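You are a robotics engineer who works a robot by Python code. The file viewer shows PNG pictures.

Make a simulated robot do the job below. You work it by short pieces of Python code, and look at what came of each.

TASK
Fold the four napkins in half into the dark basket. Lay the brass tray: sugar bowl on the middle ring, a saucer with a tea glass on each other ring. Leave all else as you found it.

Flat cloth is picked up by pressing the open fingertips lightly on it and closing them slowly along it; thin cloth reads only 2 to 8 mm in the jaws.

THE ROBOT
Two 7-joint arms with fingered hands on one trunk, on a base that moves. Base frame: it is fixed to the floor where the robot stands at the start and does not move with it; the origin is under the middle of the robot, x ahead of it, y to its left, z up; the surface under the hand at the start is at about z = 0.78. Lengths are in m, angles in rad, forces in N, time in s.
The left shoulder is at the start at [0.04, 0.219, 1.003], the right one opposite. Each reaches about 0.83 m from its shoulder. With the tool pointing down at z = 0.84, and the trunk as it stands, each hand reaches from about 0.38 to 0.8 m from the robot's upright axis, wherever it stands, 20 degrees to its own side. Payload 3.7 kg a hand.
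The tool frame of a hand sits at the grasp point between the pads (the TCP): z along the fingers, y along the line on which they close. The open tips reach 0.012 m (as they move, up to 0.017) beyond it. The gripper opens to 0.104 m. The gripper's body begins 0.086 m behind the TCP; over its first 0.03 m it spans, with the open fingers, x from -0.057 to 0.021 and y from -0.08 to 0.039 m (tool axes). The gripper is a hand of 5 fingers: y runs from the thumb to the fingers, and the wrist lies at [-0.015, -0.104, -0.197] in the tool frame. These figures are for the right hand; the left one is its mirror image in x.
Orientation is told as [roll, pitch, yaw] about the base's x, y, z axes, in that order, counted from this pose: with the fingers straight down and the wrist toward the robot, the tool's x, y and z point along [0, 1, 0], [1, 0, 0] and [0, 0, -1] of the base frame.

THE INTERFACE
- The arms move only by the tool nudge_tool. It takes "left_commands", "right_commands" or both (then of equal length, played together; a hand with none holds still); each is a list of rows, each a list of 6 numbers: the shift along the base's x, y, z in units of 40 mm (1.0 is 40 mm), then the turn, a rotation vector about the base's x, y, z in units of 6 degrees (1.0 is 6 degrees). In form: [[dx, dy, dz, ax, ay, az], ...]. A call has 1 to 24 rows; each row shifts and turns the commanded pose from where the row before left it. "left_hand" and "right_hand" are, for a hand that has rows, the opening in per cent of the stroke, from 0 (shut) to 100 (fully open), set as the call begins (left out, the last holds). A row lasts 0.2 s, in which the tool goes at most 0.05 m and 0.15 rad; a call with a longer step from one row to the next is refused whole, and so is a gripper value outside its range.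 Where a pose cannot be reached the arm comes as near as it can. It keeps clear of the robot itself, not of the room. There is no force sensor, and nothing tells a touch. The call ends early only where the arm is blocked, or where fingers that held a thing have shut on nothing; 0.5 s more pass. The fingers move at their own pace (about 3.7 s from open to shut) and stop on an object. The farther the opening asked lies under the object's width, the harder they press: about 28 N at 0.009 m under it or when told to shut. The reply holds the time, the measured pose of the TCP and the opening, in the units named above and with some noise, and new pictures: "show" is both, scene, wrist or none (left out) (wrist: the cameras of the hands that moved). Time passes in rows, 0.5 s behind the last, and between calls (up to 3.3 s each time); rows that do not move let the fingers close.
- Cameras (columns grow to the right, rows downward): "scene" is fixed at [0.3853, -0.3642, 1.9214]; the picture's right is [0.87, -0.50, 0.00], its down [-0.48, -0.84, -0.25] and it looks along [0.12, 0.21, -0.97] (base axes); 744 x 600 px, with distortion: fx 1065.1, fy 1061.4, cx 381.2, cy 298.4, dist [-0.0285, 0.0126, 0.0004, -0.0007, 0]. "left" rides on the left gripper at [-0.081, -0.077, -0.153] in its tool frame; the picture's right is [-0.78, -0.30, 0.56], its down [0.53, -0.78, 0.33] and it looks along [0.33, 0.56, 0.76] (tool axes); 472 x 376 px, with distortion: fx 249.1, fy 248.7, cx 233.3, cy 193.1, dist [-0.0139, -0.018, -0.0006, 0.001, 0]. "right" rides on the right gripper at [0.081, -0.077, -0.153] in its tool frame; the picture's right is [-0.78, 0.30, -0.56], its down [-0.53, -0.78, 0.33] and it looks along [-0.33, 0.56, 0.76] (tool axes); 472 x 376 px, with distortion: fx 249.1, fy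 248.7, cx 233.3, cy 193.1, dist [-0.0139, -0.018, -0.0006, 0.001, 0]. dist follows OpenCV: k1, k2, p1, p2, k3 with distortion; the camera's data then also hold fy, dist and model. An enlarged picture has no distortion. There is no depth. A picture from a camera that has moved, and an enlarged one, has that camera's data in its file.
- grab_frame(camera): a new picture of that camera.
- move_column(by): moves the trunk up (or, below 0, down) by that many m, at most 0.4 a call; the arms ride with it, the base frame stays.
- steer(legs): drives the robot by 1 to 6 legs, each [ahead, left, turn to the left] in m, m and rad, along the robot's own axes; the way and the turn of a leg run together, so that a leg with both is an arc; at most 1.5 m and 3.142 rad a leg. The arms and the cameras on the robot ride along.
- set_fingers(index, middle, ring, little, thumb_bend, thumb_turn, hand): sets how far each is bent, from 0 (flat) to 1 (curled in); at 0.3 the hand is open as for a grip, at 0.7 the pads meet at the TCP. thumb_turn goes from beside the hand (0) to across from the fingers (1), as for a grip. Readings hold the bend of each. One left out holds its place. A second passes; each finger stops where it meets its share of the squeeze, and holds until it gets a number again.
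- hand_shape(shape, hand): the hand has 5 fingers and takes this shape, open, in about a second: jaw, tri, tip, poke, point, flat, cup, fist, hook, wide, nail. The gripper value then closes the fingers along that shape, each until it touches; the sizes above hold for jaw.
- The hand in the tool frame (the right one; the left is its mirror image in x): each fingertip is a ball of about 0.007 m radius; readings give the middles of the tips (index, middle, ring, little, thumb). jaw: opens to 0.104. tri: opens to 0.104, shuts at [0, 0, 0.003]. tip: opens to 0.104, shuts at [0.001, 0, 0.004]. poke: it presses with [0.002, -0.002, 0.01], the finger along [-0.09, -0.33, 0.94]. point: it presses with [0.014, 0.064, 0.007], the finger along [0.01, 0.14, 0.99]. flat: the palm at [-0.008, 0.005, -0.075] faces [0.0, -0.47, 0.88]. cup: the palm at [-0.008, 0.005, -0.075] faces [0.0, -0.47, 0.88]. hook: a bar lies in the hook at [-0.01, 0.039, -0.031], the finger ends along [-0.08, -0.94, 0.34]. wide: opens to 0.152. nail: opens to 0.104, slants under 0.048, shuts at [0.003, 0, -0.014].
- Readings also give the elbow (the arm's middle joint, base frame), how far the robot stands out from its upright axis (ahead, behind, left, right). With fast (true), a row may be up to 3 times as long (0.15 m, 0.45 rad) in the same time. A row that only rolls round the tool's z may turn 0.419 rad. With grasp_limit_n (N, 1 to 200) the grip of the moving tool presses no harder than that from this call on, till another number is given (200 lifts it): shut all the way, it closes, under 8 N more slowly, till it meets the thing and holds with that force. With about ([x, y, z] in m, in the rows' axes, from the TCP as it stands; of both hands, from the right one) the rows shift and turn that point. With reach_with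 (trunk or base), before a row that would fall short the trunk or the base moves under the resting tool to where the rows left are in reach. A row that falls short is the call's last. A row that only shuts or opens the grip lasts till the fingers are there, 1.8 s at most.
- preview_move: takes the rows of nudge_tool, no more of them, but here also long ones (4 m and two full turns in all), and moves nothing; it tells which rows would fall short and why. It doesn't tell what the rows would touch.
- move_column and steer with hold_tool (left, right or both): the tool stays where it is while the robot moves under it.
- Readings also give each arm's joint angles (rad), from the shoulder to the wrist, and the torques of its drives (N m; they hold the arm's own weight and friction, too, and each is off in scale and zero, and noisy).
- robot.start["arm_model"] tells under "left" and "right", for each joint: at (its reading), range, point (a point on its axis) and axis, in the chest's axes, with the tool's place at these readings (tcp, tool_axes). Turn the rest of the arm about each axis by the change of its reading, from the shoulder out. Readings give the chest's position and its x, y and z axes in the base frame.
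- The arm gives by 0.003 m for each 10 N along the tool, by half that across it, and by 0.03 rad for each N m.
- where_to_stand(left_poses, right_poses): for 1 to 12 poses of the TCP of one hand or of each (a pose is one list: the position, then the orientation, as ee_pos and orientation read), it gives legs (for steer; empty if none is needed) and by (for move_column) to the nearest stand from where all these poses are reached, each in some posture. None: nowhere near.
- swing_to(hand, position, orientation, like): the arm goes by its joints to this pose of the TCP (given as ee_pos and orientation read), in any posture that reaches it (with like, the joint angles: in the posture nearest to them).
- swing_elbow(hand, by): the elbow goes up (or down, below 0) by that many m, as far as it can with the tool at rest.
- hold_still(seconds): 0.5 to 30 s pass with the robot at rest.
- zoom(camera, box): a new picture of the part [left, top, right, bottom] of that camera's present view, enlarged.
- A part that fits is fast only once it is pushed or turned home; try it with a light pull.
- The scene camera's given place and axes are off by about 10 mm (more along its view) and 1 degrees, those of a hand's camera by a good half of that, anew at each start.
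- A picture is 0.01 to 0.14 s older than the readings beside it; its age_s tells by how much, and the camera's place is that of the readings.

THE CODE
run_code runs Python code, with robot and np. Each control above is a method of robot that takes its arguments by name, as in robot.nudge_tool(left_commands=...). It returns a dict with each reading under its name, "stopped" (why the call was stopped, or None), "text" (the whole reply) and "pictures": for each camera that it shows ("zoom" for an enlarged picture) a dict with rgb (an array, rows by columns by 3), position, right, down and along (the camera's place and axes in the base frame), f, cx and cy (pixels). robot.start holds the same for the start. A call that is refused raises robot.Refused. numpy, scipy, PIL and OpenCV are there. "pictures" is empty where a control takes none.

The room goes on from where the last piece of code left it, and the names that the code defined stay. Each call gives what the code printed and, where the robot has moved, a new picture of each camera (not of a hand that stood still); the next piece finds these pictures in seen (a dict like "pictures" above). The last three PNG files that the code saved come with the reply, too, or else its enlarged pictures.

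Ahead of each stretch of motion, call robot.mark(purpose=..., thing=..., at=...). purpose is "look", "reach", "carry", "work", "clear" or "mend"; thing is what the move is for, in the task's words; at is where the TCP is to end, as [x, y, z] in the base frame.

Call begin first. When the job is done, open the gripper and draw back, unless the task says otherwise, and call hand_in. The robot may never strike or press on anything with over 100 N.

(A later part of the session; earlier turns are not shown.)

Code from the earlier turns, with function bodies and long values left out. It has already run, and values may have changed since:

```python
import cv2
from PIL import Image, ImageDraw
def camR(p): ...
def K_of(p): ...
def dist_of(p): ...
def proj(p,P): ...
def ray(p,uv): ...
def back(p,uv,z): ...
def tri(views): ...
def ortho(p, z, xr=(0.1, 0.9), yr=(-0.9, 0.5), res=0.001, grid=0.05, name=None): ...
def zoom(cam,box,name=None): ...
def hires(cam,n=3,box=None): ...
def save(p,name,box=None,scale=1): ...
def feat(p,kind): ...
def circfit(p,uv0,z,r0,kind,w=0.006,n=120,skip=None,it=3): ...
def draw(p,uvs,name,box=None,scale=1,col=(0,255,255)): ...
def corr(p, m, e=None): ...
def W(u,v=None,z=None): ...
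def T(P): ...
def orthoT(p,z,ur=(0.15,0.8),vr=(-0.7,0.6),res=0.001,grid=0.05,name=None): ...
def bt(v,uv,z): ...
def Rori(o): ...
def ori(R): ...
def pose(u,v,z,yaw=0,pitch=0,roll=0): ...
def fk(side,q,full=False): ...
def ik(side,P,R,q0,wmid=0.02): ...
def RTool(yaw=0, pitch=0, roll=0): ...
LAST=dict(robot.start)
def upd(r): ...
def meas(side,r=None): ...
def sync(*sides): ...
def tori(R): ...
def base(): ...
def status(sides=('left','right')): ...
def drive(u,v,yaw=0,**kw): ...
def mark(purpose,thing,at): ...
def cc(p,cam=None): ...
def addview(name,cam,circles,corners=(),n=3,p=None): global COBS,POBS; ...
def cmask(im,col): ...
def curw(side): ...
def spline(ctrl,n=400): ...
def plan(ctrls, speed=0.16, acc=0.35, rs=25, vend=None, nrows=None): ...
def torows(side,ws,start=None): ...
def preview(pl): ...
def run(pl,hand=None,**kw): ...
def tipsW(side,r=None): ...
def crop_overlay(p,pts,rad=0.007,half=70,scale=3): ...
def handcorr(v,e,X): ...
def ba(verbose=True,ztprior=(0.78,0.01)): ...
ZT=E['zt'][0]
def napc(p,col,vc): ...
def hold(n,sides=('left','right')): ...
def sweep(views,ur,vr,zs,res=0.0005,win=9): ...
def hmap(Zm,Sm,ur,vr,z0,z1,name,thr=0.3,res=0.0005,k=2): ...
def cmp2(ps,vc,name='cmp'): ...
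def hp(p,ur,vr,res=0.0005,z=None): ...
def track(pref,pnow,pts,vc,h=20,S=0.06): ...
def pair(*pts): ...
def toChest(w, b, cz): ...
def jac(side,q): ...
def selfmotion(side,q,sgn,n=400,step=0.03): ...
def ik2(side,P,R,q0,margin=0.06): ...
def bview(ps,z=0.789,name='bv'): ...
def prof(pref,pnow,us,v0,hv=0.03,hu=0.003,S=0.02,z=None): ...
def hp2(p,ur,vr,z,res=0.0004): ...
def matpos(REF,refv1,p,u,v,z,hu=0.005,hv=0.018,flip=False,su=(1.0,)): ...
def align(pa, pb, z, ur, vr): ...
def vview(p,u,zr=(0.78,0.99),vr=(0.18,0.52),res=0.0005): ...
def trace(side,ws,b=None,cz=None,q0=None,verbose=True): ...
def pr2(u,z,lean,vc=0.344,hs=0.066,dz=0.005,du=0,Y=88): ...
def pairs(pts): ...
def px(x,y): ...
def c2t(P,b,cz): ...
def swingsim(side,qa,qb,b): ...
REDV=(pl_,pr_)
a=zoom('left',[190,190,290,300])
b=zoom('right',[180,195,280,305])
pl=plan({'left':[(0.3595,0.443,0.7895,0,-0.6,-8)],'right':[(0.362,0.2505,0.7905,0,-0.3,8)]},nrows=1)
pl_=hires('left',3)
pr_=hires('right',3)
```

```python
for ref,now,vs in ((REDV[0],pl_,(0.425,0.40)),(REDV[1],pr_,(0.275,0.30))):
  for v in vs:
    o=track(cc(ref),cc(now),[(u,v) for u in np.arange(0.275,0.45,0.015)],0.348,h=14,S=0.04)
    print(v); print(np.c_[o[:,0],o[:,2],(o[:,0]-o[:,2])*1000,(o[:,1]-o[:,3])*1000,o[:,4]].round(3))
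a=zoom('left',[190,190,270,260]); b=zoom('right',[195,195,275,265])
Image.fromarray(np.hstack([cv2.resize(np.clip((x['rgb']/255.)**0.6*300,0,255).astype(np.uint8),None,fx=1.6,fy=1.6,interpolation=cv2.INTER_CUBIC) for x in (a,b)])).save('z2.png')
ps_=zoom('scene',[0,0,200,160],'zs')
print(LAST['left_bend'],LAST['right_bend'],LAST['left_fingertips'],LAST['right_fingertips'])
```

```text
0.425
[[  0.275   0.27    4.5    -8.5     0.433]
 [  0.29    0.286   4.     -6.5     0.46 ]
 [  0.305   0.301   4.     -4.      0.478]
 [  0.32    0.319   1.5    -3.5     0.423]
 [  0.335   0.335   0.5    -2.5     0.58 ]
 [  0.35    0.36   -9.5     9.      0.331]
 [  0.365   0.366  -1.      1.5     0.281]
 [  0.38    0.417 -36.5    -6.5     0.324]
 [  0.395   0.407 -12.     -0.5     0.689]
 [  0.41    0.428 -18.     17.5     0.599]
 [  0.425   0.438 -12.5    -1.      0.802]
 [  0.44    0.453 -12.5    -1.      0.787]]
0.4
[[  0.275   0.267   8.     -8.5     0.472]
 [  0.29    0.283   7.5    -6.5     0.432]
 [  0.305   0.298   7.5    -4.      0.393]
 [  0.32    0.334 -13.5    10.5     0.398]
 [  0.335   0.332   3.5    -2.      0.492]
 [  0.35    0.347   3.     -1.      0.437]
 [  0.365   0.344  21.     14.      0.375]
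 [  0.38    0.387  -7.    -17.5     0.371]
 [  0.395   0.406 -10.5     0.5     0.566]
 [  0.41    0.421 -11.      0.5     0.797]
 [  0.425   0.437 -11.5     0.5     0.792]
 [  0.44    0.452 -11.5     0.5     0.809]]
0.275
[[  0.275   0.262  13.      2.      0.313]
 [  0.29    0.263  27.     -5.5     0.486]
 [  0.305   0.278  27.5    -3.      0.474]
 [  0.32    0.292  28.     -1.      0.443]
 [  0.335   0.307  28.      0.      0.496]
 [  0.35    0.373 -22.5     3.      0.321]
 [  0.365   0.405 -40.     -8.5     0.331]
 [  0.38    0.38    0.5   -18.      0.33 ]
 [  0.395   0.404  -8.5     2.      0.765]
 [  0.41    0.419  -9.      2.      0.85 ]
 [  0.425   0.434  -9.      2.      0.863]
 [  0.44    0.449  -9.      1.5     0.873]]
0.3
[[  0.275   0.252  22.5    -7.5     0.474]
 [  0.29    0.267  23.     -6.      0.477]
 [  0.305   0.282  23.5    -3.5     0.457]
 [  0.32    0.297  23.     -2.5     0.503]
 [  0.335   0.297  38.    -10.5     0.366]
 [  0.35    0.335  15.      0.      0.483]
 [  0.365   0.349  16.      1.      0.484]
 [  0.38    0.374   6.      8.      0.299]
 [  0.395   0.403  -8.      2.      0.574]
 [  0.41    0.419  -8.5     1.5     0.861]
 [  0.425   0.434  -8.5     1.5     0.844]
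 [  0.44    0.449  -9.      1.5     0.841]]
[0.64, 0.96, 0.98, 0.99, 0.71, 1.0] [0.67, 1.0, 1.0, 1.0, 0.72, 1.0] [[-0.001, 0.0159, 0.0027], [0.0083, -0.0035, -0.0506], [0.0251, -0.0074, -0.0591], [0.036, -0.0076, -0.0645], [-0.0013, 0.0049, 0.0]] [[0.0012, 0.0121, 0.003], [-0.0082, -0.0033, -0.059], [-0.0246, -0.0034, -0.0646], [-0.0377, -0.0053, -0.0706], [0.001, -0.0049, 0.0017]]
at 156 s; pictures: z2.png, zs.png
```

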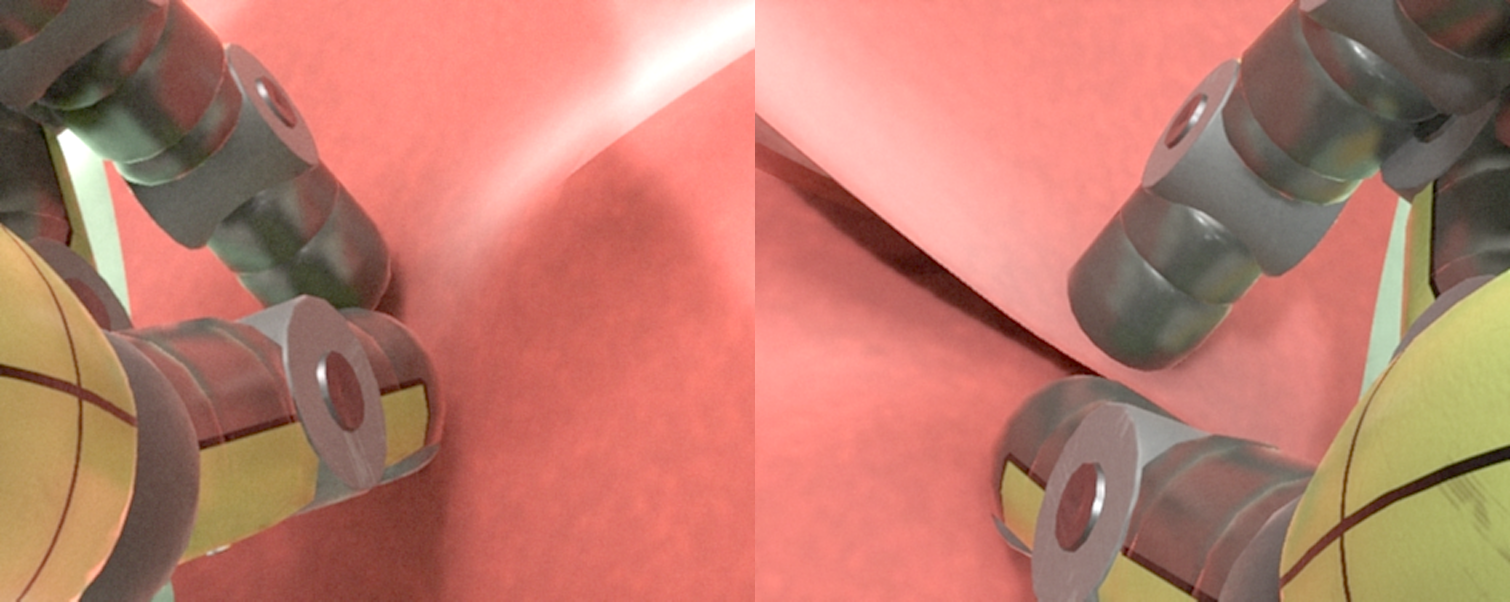

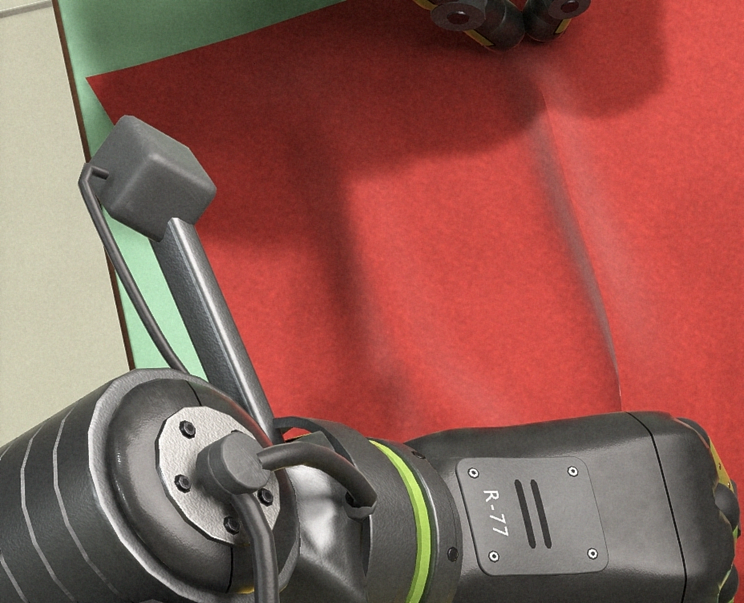

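```python
ur=(0.27,0.44); vr=(0.26,0.43)
Zm,Sm=sweep([cc(pl_),cc(pr_)],ur,vr,np.arange(0.772,0.808,0.0005),res=0.0004,win=5)
hmap(Zm,Sm,ur,vr,0.776,0.80,'hm',thr=0.3,res=0.0004,k=2)
us=np.arange(ur[1],ur[0],-0.0004); vs=np.arange(vr[1],vr[0],-0.0004)
for v in (0.40,0.37,0.34,0.31,0.29):
    j=np.argmin(abs(vs-v)); print(v,[ (round(us[i],3),int(round((np.median(Zm[i,j-12:j+12])-0.781)*1000))) for i in range(50,330,10)])
a=zoom('right',[165,185,245,250]); Image.fromarray(cv2.resize(a['rgb'],None,fx=2.5,fy=2.5,interpolation=cv2.INTER_CUBIC)).save('z2.png')
```

```text
0.4 [(np.float64(0.42), 7), (np.float64(0.416), 7), (np.float64(0.412), 7), (np.float64(0.408), 7), (np.float64(0.404), 7), (np.float64(0.4), 7), (np.float64(0.396), 7), (np.float64(0.392), 7), (np.float64(0.388), 7), (np.float64(0.384), 7), (np.float64(0.38), -1), (np.float64(0.376), 6), (np.float64(0.372), 13), (np.float64(0.368), 19), (np.float64(0.364), 26), (np.float64(0.36), 27), (np.float64(0.356), 9), (np.float64(0.352), 8), (np.float64(0.348), 8), (np.float64(0.344), 6), (np.float64(0.34), 25), (np.float64(0.336), 12), (np.float64(0.332), 12), (np.float64(0.328), 12), (np.float64(0.324), 8), (np.float64(0.32), 13), (np.float64(0.316), 21), (np.float64(0.312), 27)]
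0.37 [(np.float64(0.42), 6), (np.float64(0.416), 6), (np.float64(0.412), 6), (np.float64(0.408), 6), (np.float64(0.404), 6), (np.float64(0.4), 6), (np.float64(0.396), 6), (np.float64(0.392), 6), (np.float64(0.388), 6), (np.float64(0.384), -5), (np.float64(0.38), 1), (np.float64(0.376), 8), (np.float64(0.372), 15), (np.float64(0.368), 22), (np.float64(0.364), 27), (np.float64(0.36), 8), (np.float64(0.356), 7), (np.float64(0.352), 6), (np.float64(0.348), 15), (np.float64(0.344), 1), (np.float64(0.34), 16), (np.float64(0.336), 18), (np.float64(0.332), 12), (np.float64(0.328), -2), (np.float64(0.324), -2), (np.float64(0.32), 21), (np.float64(0.316), 1), (np.float64(0.312), 16)]
0.34 [(np.float64(0.42), 6), (np.float64(0.416), 5), (np.float64(0.412), 5), (np.float64(0.408), 5), (np.float64(0.404), 5), (np.float64(0.4), 5), (np.float64(0.396), 5), (np.float64(0.392), 5), (np.float64(0.388), -5), (np.float64(0.384), 1), (np.float64(0.38), 7), (np.float64(0.376), 13), (np.float64(0.372), 19), (np.float64(0.368), 25), (np.float64(0.364), 7), (np.float64(0.36), 5), (np.float64(0.356), 5), (np.float64(0.352), 5), (np.float64(0.348), 14), (np.float64(0.344), 4), (np.float64(0.34), 4), (np.float64(0.336), 5), (np.float64(0.332), 5), (np.float64(0.328), 12), (np.float64(0.324), 1), (np.float64(0.32), -9), (np.float64(0.316), 17), (np.float64(0.312), 9)]
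0.31 [(np.float64(0.42), 4), (np.float64(0.416), 5), (np.float64(0.412), 4), (np.float64(0.408), 4), (np.float64(0.404), 4), (np.float64(0.4), 4), (np.float64(0.396), 4), (np.float64(0.392), 5), (np.float64(0.388), -4), (np.float64(0.384), 2), (np.float64(0.38), 9), (np.float64(0.376), 14), (np.float64(0.372), 17), (np.float64(0.368), 21), (np.float64(0.364), 4), (np.float64(0.36), 4), (np.float64(0.356), 4), (np.float64(0.352), 4), (np.float64(0.348), 4), (np.float64(0.344), 4), (np.float64(0.34), -7), (np.float64(0.336), 5), (np.float64(0.332), 21), (np.float64(0.328), 1), (np.float64(0.324), 0), (np.float64(0.32), 8), (np.float64(0.316), 23), (np.float64(0.312), -5)]
0.29 [(np.float64(0.42), 3), (np.float64(0.416), 3), (np.float64(0.412), 3), (np.float64(0.408), 3), (np.float64(0.404), 3), (np.float64(0.4), 3), (np.float64(0.396), 3), (np.float64(0.392), 4), (np.float64(0.388), 4), (np.float64(0.384), 5), (np.float64(0.38), 25), (np.float64(0.376), 18), (np.float64(0.372), 12), (np.float64(0.368), 16), (np.float64(0.364), 19), (np.float64(0.36), 2), (np.float64(0.356), 3), (np.float64(0.352), 4), (np.float64(0.348), 20), (np.float64(0.344), 6), (np.float64(0.34), 7), (np.float64(0.336), 7), (np.float64(0.332), 3), (np.float64(0.328), 7), (np.float64(0.324), -3), (np.float64(0.32), 19), (np.float64(0.316), 3), (np.float64(0.312), 1)]
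at 156 s; pictures: hm.png, z2.png
```

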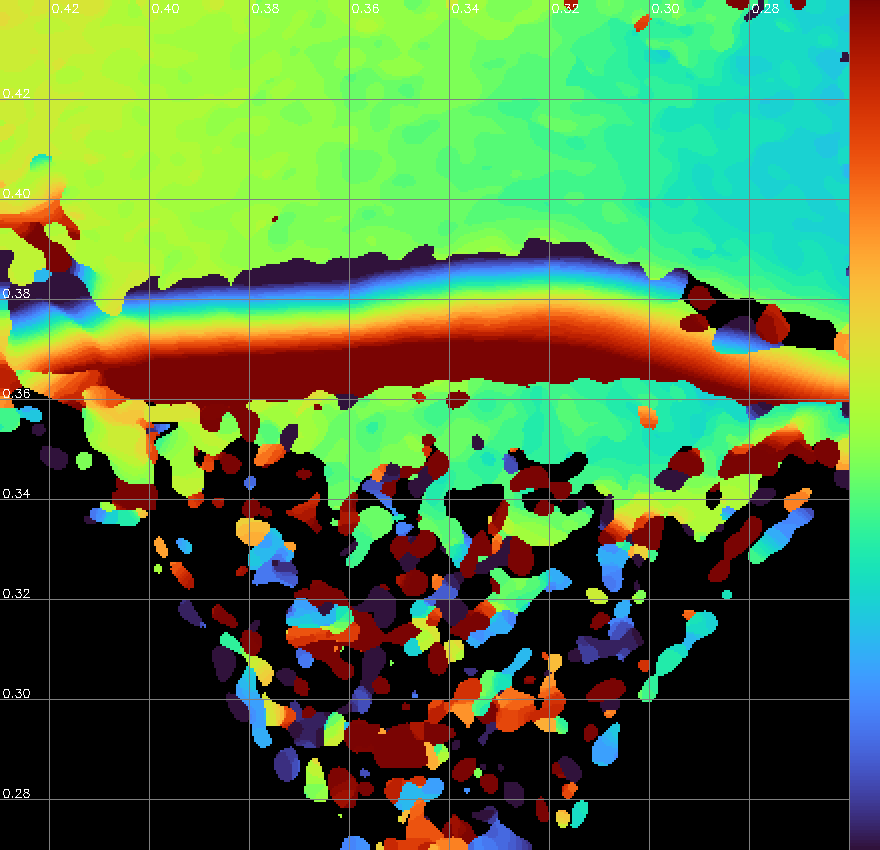

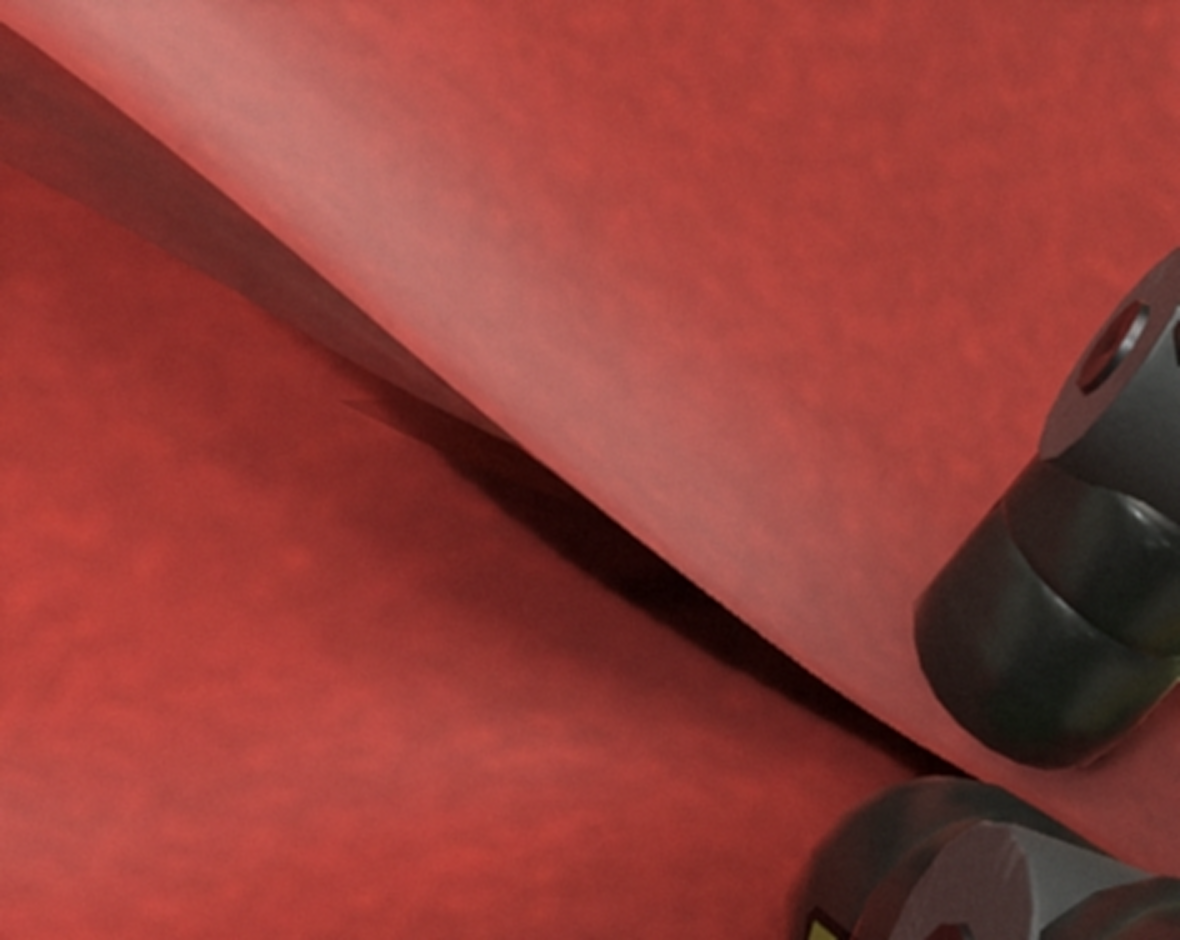

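```python
ps_=hires('scene',6,[40,0,220,140])
def enh(im): 
    g=im.astype(np.float32); g=(g-g.mean((0,1)))*2.2+np.array([170,90,90]); return g.clip(0,255).astype(np.uint8)
ims=[orthoT(cc(p),0.782,ur=(0.29,0.43),vr=(0.23,0.47),res=0.00025,grid=0.01) for p in (ps_,pr_)]
Image.fromarray(np.vstack(ims)).save('cmp.png')
print(T(cc(ps_)['position']),T(cc(pr_)['position']),T(cc(pl_)['position']))
```

```text
[ 0.4656 -0.2543  1.9212] [0.2887 0.3113 0.9572] [0.2793 0.3796 0.959 ]
at 156 s; pictures: cmp.png
```

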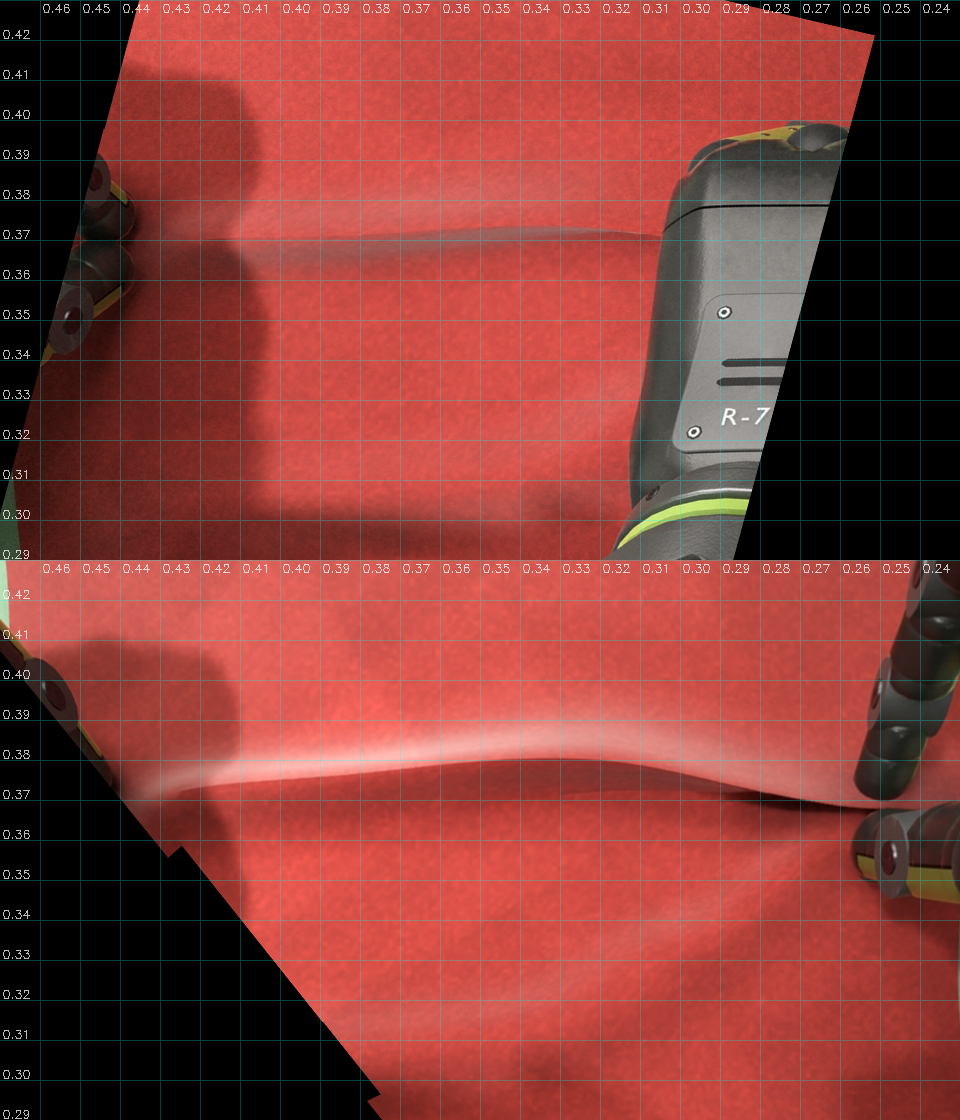

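```python
mark('mend','red napkin',(0.358,0.348,0.815))
pl=plan({'left':[(0.3595,0.443,0.7915,0,-3,-8)],'right':[(0.362,0.2505,0.792,0,2.5,8)]},nrows=1)
pl={s:np.vstack([w,np.tile(w[-1],(4,1))]) for s,w in pl.items()}
r=run(pl,hand=42); status()
pl_=hires('left',3); pr_=hires('right',3); ps_=hires('scene',3,[0,0,300,220])
Image.fromarray(np.hstack([orthoT(cc(p),ZT,ur=(0.2,0.52),vr=(0.348-0.16,0.348+0.16),res=0.0006,grid=0.02) for p in (pl_,pr_,ps_)])).save('cmp.png')
for s,sg in (('left',1),('right',-1)):
    ws=[(0.358,0.348+sg*0.094,0.82,-sg*45,0,0),(0.358,0.348+sg*0.094,0.79,-sg*88,0,0),(0.37,0.348+sg*0.078,0.92,-sg*88,0,0),(0.5,0.348+sg*0.078,0.91,-sg*88,0,sg*12),(0.652,0.348+sg*0.078,0.805,-sg*88,0,sg*27)]
    trace(s,ws)
```

```text
t 157.4 stopped None base [-0.0389  0.3432 -0.175 ] chest z 1.0019
  left [0.3597 0.443  0.7935] ypr [-0.2 -2.6 -8.1] open 0.0466 meas-cmd mm [ 0.2 -0.   2. ] 
     q [1.95, 0.74, -2.03, 2.339, 0.984, -1.162, 1.819] tau [10.64, -0.96, 2.8, -1.11, -0.25, -0.62, -0.02] elbow [0.23 0.76 1.09]
  right [0.3621 0.25   0.7944] ypr [0.1 2.5 7.8] open 0.0491 meas-cmd mm [ 0.1 -0.5  2.4] 
     q [1.377, 0.771, -1.443, 2.374, 0.777, -1.541, 1.602] tau [13.23, -0.2, 3.47, 1.79, 0.12, 0.0, -0.07] elbow [ 0.23 -0.08  0.96]
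l [  0.358   0.442   0.82  -45.      0.      0.   ] err 0.0000 [ 2.04  0.87 -2.05  2.26  1.29 -0.77  0.75]
l [  0.358   0.442   0.79  -88.      0.      0.   ] err 0.0000 [ 1.95  0.81 -2.11  1.98  2.15 -0.7  -0.72]
l [  0.37    0.426   0.92  -88.      0.      0.   ] err 0.0000 [ 2.1   0.77 -1.89  1.85  2.31 -0.99 -0.63]
l [  0.5     0.426   0.91  -88.      0.     12.   ] err 0.0000 [ 1.97  0.6  -1.86  1.46  2.25 -0.97 -0.91]
l [  0.652   0.426   0.805 -88.      0.     27.   ] err 0.0000 [ 1.65  0.33 -1.83  0.84  2.28 -0.79 -1.44]
r [ 0.358  0.254  0.82  45.     0.     0.   ] err 0.0000 [ 1.49  0.9  -1.43  2.25  1.22 -1.12  0.63]
r [ 0.358  0.254  0.79  88.     0.     0.   ] err 0.0000 [ 1.42  0.86 -1.44  1.97  1.79 -1.05 -0.51]
r [ 0.37  0.27  0.92 88.    0.    0.  ] err 0.0000 [ 1.64  0.75 -1.28  1.84  1.97 -1.28 -0.41]
r [  0.5    0.27   0.91  88.     0.   -12.  ] err 0.0000 [ 1.63  0.59 -1.33  1.45  1.85 -1.22 -0.75]
r [  0.652   0.27    0.805  88.      0.    -27.   ] err 0.0000 [ 1.46  0.31 -1.35  0.82  1.79 -0.96 -1.32]
at 157 s; pictures: scene, right, left, cmp.png
```

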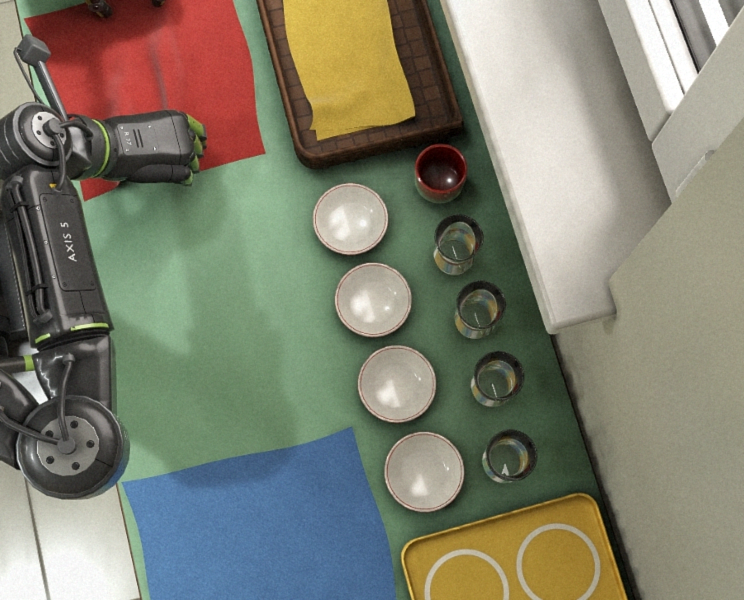

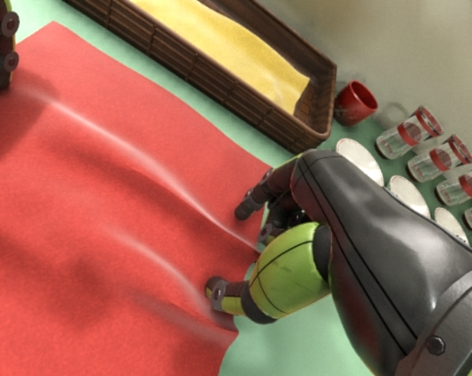

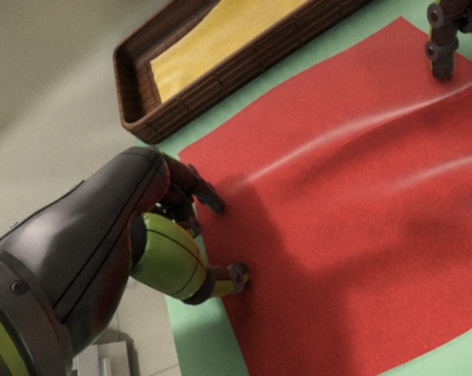

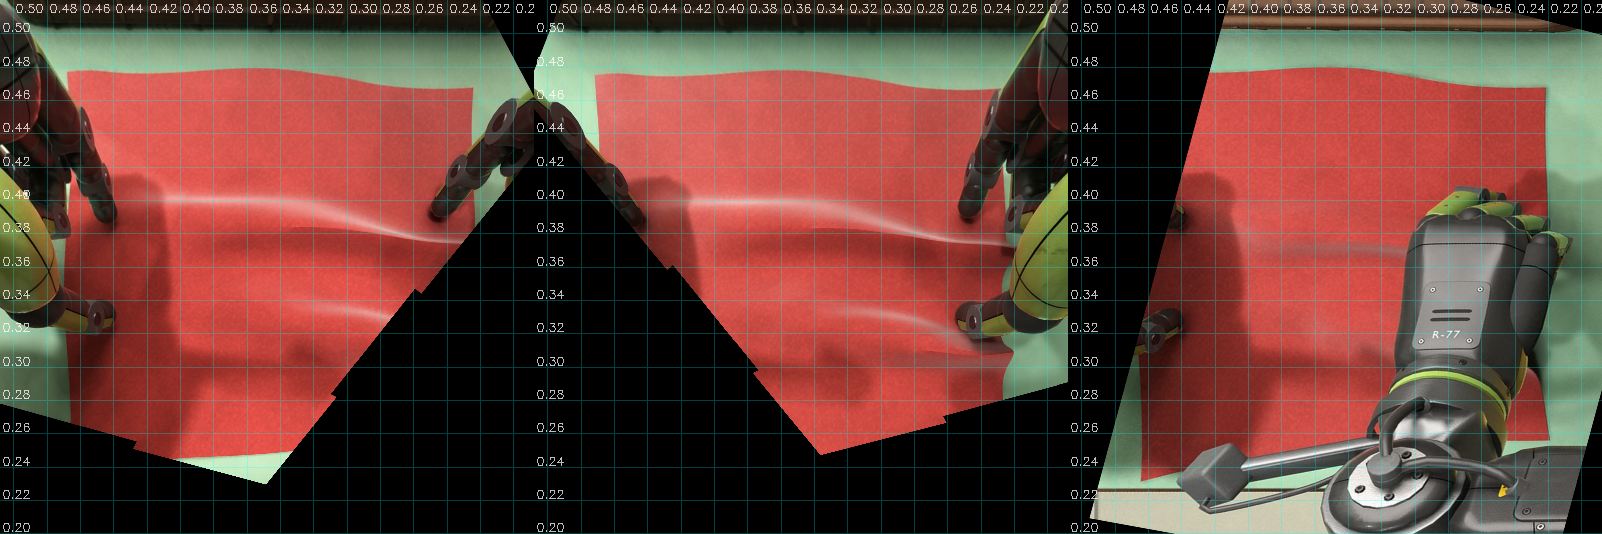

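```python
mark('reach','red napkin',(0.356,0.348,0.792))
pl=plan({'left':[(0.3595,0.443,0.815,0,-2,-8),(0.359,0.445,0.826,-20,0,-6),(0.359,0.443,0.824,-72,0,-1),(0.359,0.441,0.815,-88,0,0)],
         'right':[(0.362,0.2505,0.817,0,2,8),(0.359,0.249,0.827,20,0,6),(0.353,0.251,0.824,72,0,1),(0.351,0.254,0.815,88,0,0)]},speed=0.08,acc=0.2,rs=38)
r=preview(pl)
if 'every row is in reach' in r['text']:
    r=run(pl); status()
    pl_=hires('left',3); pr_=hires('right',3)
    save(pr_,'R')
    Image.fromarray(np.hstack([orthoT(cc(p),ZT,ur=(0.2,0.52),vr=(0.348-0.16,0.348+0.16),res=0.0005,grid=0.02) for p in (pl_,pr_)])).save('cmp.png')
    for ref,now,vs in ((REDV[0],pl_,(0.455,0.43)),(REDV[1],pr_,(0.24,0.265))):
      for v in vs:
        o=track(cc(ref),cc(now),[(u,v) for u in np.arange(0.275,0.37,0.015)],0.348,h=14,S=0.04)
        print(v); print(np.c_[o[:,0],o[:,2],(o[:,0]-o[:,2])*1000,(o[:,1]-o[:,3])*1000,o[:,4]].round(3))
```

```text
preview rows 15 : every row is in reach
left fingertips at the last pose, as now bent (base frame): [[0.452, 0.307, 0.811], [0.467, 0.339, 0.862], [0.485, 0.339, 0.87], [0.496, 0.337, 0.877], [0.465, 0.366, 0.812]]
right fingertips at the last pose, as now bent (base frame): [[0.412, 0.185, 0.811], [0.41, 0.152, 0.863], [0.426, 0.144, 0.87], [0.437, 0.139, 0.877], [0.394, 0.125, 0.812]]
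t 160.9 stopped None base [-0.0389  0.3432 -0.175 ] chest z 1.0023
  left [0.3601 0.4411 0.8141] ypr [-88.2   0.1  -0.3] open 0.0436 meas-cmd mm [ 1.1  0.1 -0.9] 
     q [1.843, 0.864, -1.881, 1.963, 2.072, -0.857, -0.639] tau [12.94, -2.15, 5.85, -0.79, 0.56, 0.45, 0.02] elbow [0.21 0.79 1.06]
  right [0.3509 0.2543 0.8151] ypr [88.2 -0.   0.1] open 0.0458 meas-cmd mm [-0.1  0.3  0.1] 
     q [1.395, 0.85, -1.316, 1.993, 1.789, -1.141, -0.459] tau [16.78, -0.09, 6.39, 0.8, 0.32, 0.59, 0.04] elbow [ 0.22 -0.1   0.97]
0.455
[[  0.275   0.273   2.     -6.      0.609]
 [  0.29    0.288   2.     -5.      0.595]
 [  0.305   0.303   2.     -4.      0.584]
 [  0.32    0.318   2.     -2.5     0.491]
 [  0.335   0.334   1.5    -1.      0.51 ]
 [  0.35    0.349   1.5     0.      0.5  ]
 [  0.365   0.359   6.5   -20.      0.447]]
0.43
[[ 0.275  0.27   4.5   -6.     0.693]
 [ 0.29   0.286  4.    -4.5    0.589]
 [ 0.305  0.301  4.    -2.5    0.669]
 [ 0.32   0.316  4.    -1.5    0.595]
 [ 0.335  0.331  4.     0.     0.68 ]
 [ 0.35   0.347  3.5    0.5    0.312]
 [ 0.365  0.361  4.     1.     0.567]]
0.24
[[  0.275   0.257  18.     -2.      0.351]
 [  0.29    0.263  27.    -15.      0.324]
 [  0.305   0.3     5.5   -13.      0.301]
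 [  0.32    0.291  29.    -11.5     0.304]
 [  0.335   0.328   7.      4.      0.665]
 [  0.35    0.343   7.5     4.5     0.49 ]
 [  0.365   0.343  22.5   -19.      0.316]]
0.265
[[  0.275   0.255  20.      1.5     0.337]
 [  0.29    0.264  26.     -3.      0.38 ]
 [  0.305   0.333 -28.     -4.      0.313]
 [  0.32    0.285  35.5    -1.      0.339]
 [  0.335   0.329   6.5     3.5     0.528]
 [  0.35    0.343   7.      3.      0.471]
 [  0.365   0.397 -32.    -13.      0.325]]
at 161 s; pictures: scene, right, left, R.png, cmp.png
```

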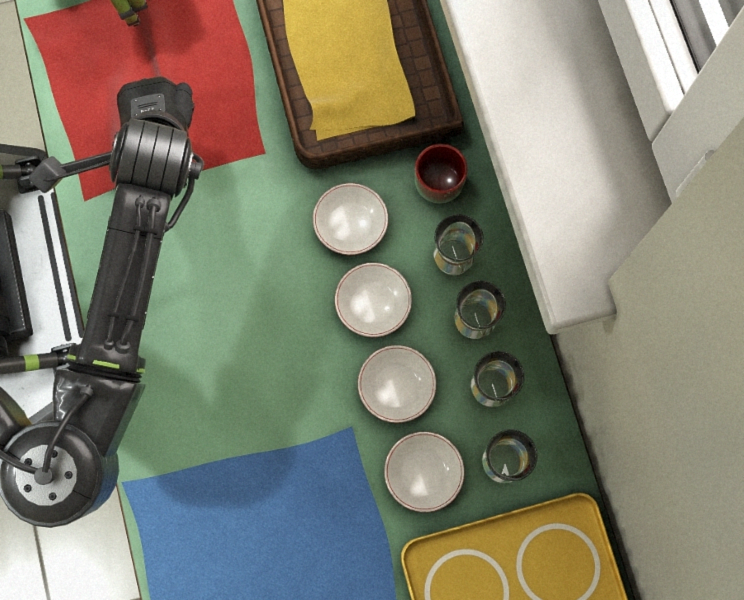

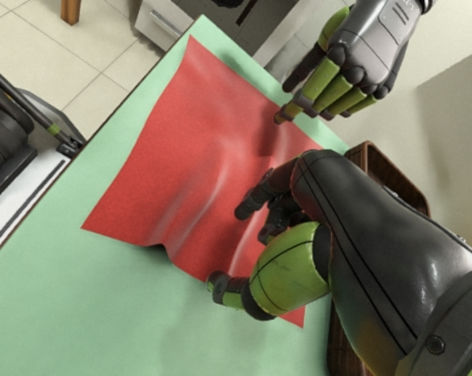

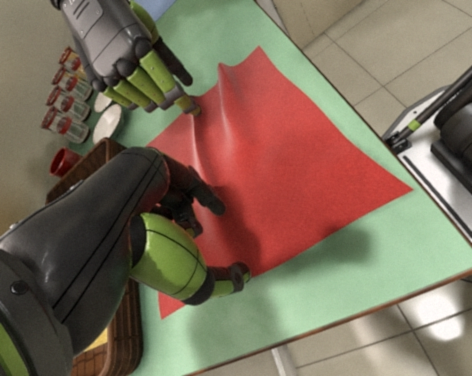

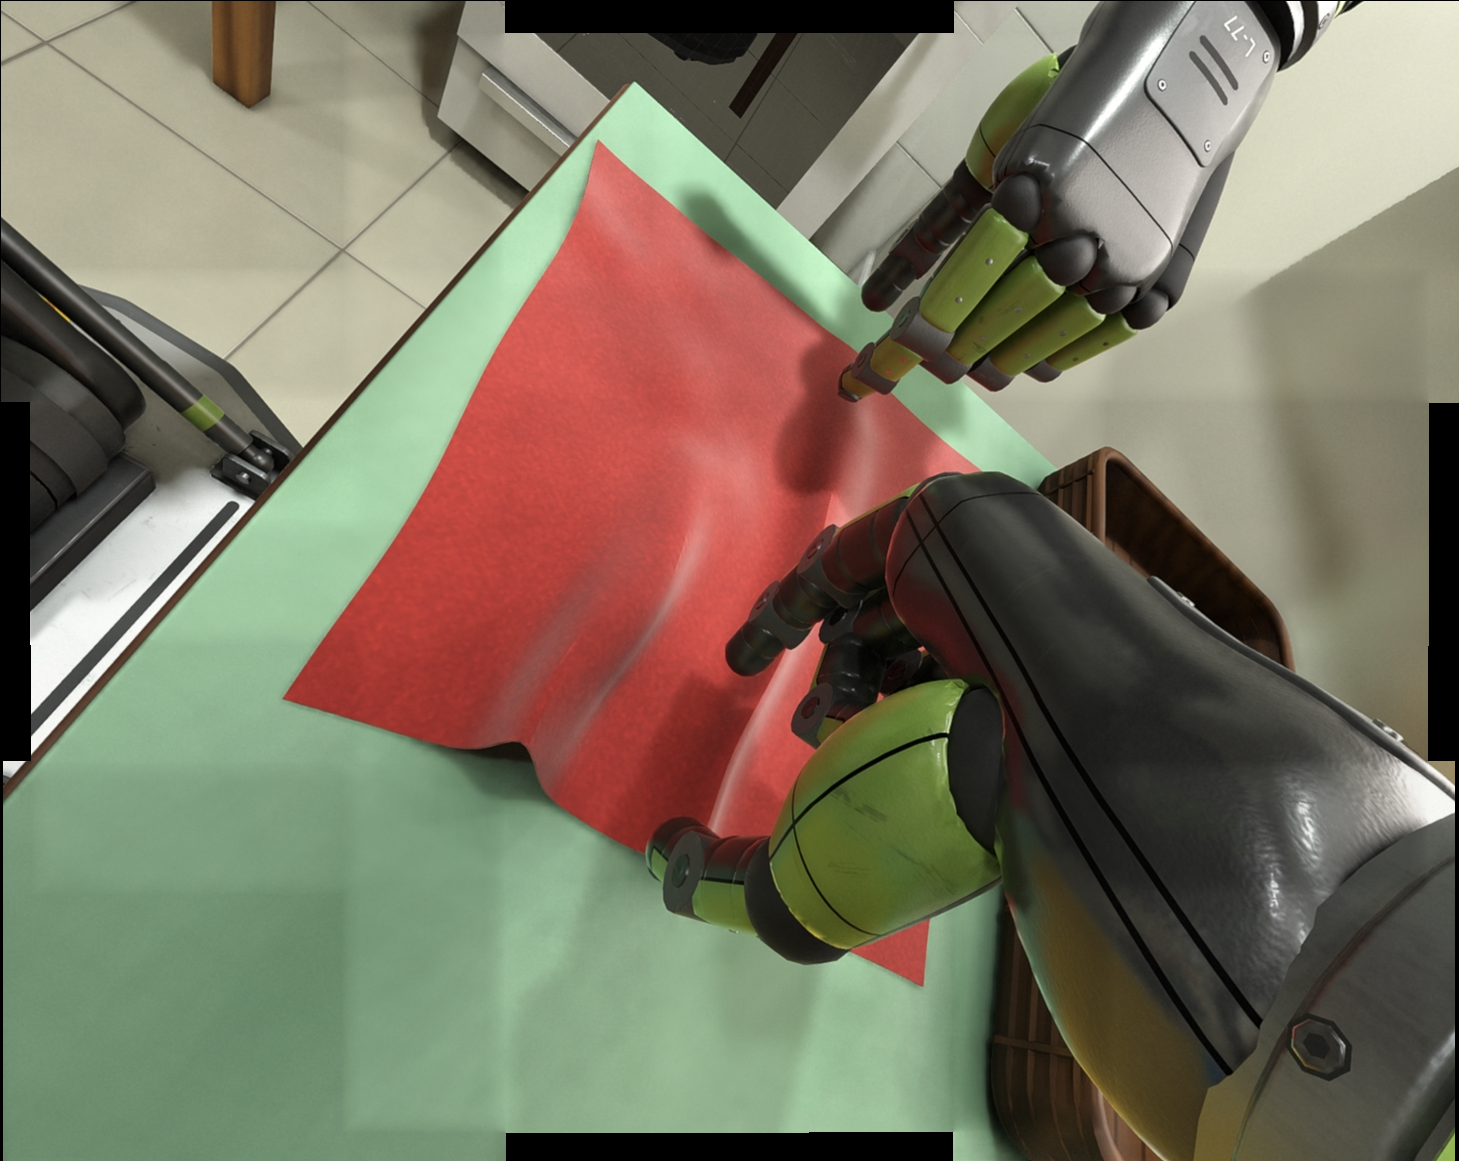

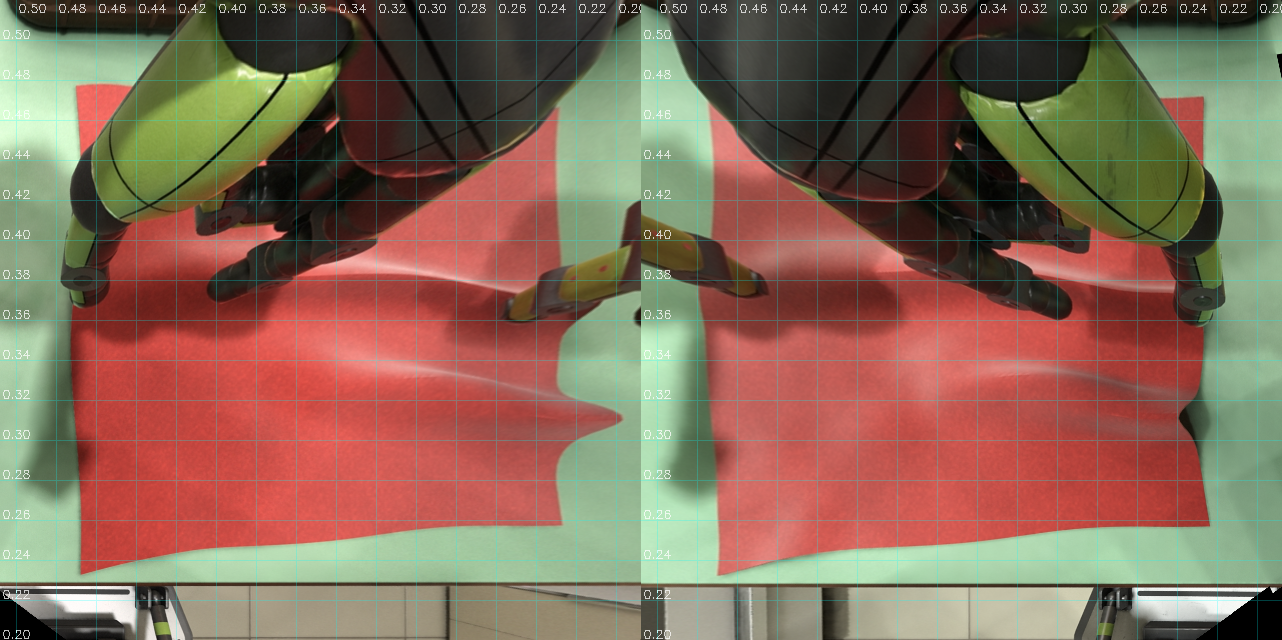

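```python
pl=plan({'left':[(0.360,0.440,0.803,-89,1,0),(0.360,0.440,0.792,-89,1,0)],'right':[(0.361,0.2575,0.806,89,1,0),(0.3615,0.2575,0.7925,89,1,0)]},speed=0.03,acc=0.1)
r=run(pl,hand=37,grasp_limit_n=14); status()
print(T(tipsW('left')).round(4)[[0,4]]); print(T(tipsW('right')).round(4)[[0,4]])
a=zoom('left',[185,190,295,310]); b=zoom('right',[175,195,285,315])
Image.fromarray(np.hstack([cv2.resize(x['rgb'],None,fx=1.5,fy=1.5,interpolation=cv2.INTER_CUBIC) for x in (a,b)])).save('z2.png')
```

```text
t 162.4 stopped None base [-0.0389  0.3432 -0.175 ] chest z 1.0023
  left [0.3603 0.4409 0.7928] ypr [-89.3   1.2  -0.2] open 0.0367 meas-cmd mm [0.3 0.9 0.8] 
     q [1.78, 0.867, -1.881, 1.955, 2.056, -0.82, -0.691] tau [12.7, -1.97, 4.94, -0.27, 0.45, 0.26, 0.08] elbow [0.22 0.79 1.04]
  right [0.3609 0.2581 0.7944] ypr [89.1  0.8  0.1] open 0.0363 meas-cmd mm [-0.6  0.6  1.9] 
     q [1.346, 0.827, -1.326, 1.943, 1.773, -1.114, -0.527] tau [16.78, 0.13, 5.07, 0.86, 0.12, 0.42, 0.08] elbow [ 0.22 -0.1   0.96]
[[0.3612 0.415  0.7894]
 [0.3599 0.4681 0.7889]]
[[0.3619 0.2845 0.7907]
 [0.3607 0.2308 0.7902]]
at 162 s; pictures: scene, right, left, z2.png
```

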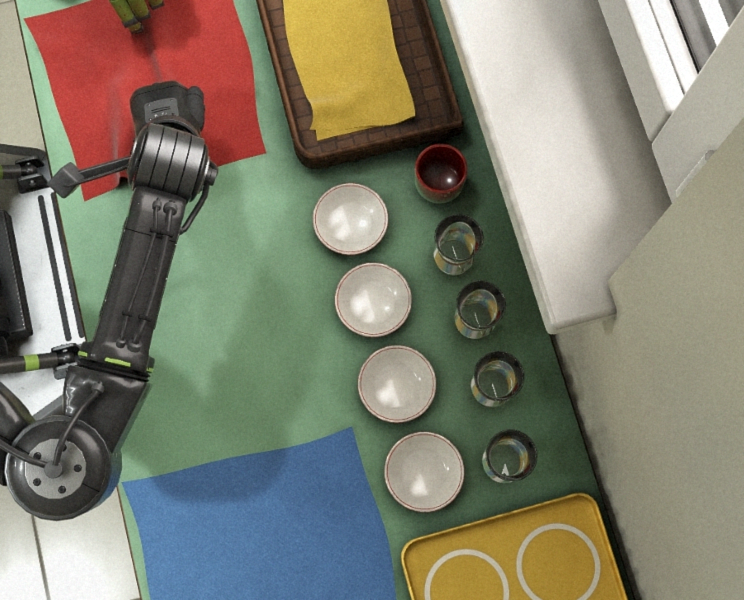

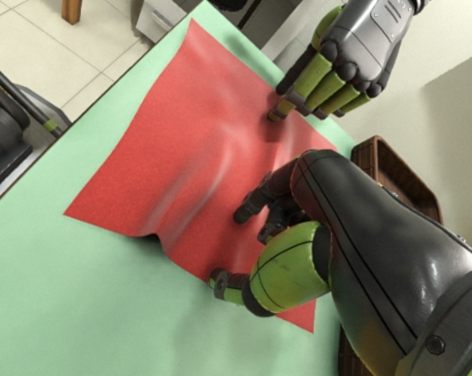

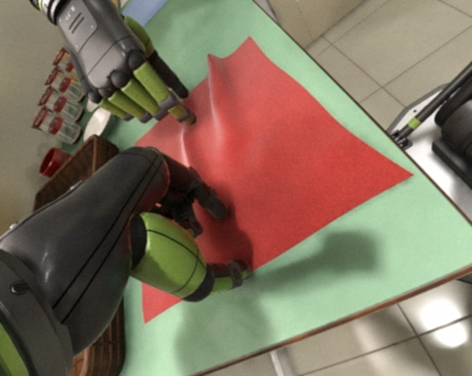

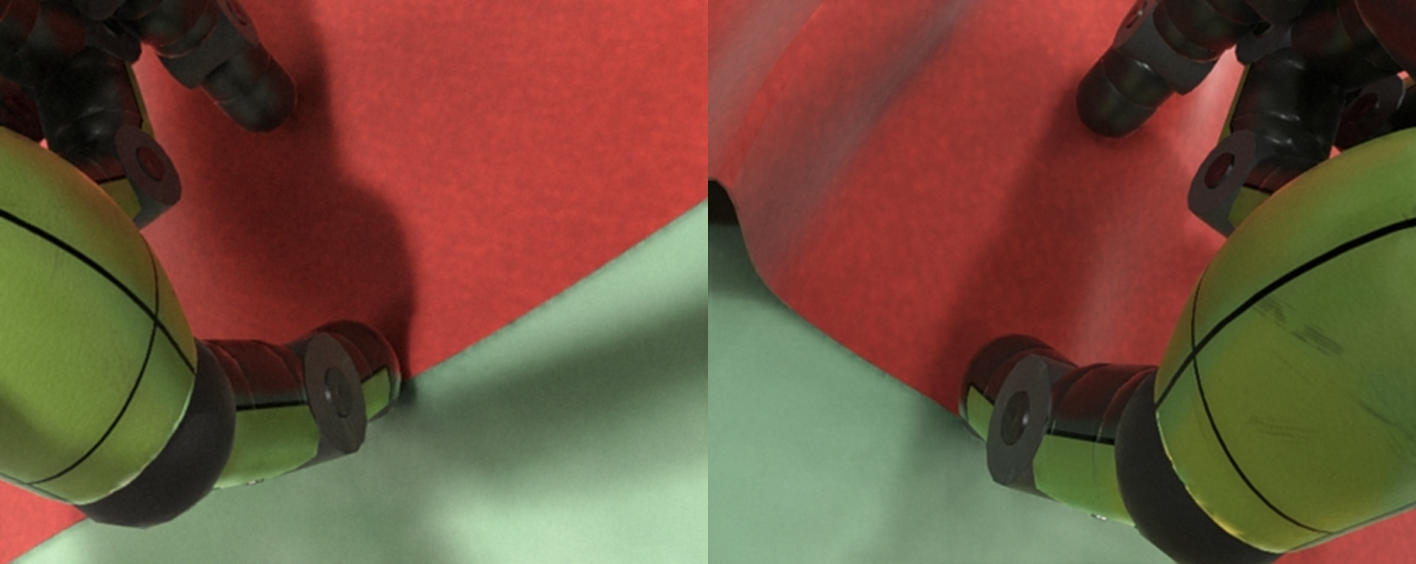

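```python
mark('work','red napkin',(0.361,0.348,0.792))
n=11
a=curw('left'); b_=curw('right')
L=np.array([a+[0,-0.017*i/n,0,0,0,0] for i in range(1,n+1)])
Rr=np.array([b_+[0,0.017*i/n,0.0005,0,0,0] for i in range(1,n+1)])
r=run({'left':L,'right':Rr},hand=0,grasp_limit_n=7); status()
print(T(tipsW('left')).round(4)[[0,4]]); print(T(tipsW('right')).round(4)[[0,4]])
pl_=hires('left',3,[100,40,400,340]); pr_=hires('right',3,[60,40,360,340])
save(pl_,'L'); save(pr_,'R')
```

```text
STOPPED time: 165.3
left_ee_pos: [0.4554, 0.3199, 0.7917]
left_orientation: [-0.005, -0.021, -1.812]
left_opening: 0.0
left_shape: tip
left_bend: [0.73, 0.98, 0.99, 1.0, 0.63, 1.0]
left_fingertips: [[-0.004, -0.0059, 0.0008], [0.009, -0.0046, -0.0546], [0.0249, -0.0066, -0.0619], [0.0364, -0.0084, -0.0671], [-0.0001, -0.0156, 0.0027]]
left_joint angles: [1.777, 0.82, -1.878, 1.95, 2.033, -0.799, -0.642]
left_joint torques: [13.21, -0.61, 5.69, -0.47, 0.34, 0.64, 0.01]
left_elbow: [0.415, 0.699, 1.0439]
right_ee_pos: [0.4187, 0.1743, 0.7939]
right_orientation: [0.0, -0.017, 1.302]
right_opening: 0.0
right_shape: tip
right_bend: [0.72, 1.0, 1.0, 1.0, 0.65, 1.0]
right_fingertips: [[0.0031, -0.004, 0.0014], [-0.008, -0.0036, -0.0582], [-0.0255, -0.0044, -0.0648], [-0.0368, -0.0064, -0.0701], [-0.0006, -0.0147, 0.0028]]
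right_joint angles: [1.37, 0.789, -1.36, 1.937, 1.758, -1.086, -0.49]
right_joint torques: [16.83, 0.53, 6.64, 1.79, 0.3, 0.79, 0.06]
right_elbow: [0.1998, -0.1429, 0.9589]
left joints allow a turn about the tool's z of: [2.793, -2.967]
right joints allow a turn about the tool's z of: [2.967, -2.793]
trunk travel left (down, up): [-0.24, 0.232]
robot x, y, heading: [0.0486, 0.342, -0.257]
stands out: [0.47, 0.42, 0.51, 0.5]
chest position: [0.0471, 0.3427, 1.0022]
chest axes: [[0.9668, -0.2556, -0.0014], [0.2556, 0.9668, 0.0], [0.0013, -0.0004, 1.0]]
stopped in row 11 (right hand): the held thing left the tool; the commanded pose is now the measured one
t 165.3 stopped stopped in row 11 (right hand): the held thing left the tool; the commanded pose is now the measured one base [-0.0389  0.3432 -0.175 ] chest z 1.0022
  left [0.3604 0.424  0.7917] ypr [-89.3   1.2  -0.3] open 0.0 meas-cmd mm [ 0.4  1.  -0.3] 
     q [1.777, 0.82, -1.878, 1.95, 2.033, -0.799, -0.642] tau [13.21, -0.61, 5.69, -0.47, 0.34, 0.64, 0.01] elbow [0.23 0.78 1.04]
  right [0.3615 0.2739 0.7939] ypr [89.1  1.   0. ] open 0.0 meas-cmd mm [-0.  -0.6  0.9] 
     q [1.37, 0.789, -1.36, 1.937, 1.758, -1.086, -0.49] tau [16.83, 0.53, 6.64, 1.79, 0.3, 0.79, 0.06] elbow [ 0.23 -0.09  0.96]
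[[0.3563 0.4299 0.7908]
 [0.3601 0.4396 0.7887]]
[[0.3583 0.27   0.7924]
 [0.3619 0.2592 0.7909]]
at 165 s; pictures: scene, right, left, L.png, R.png
```

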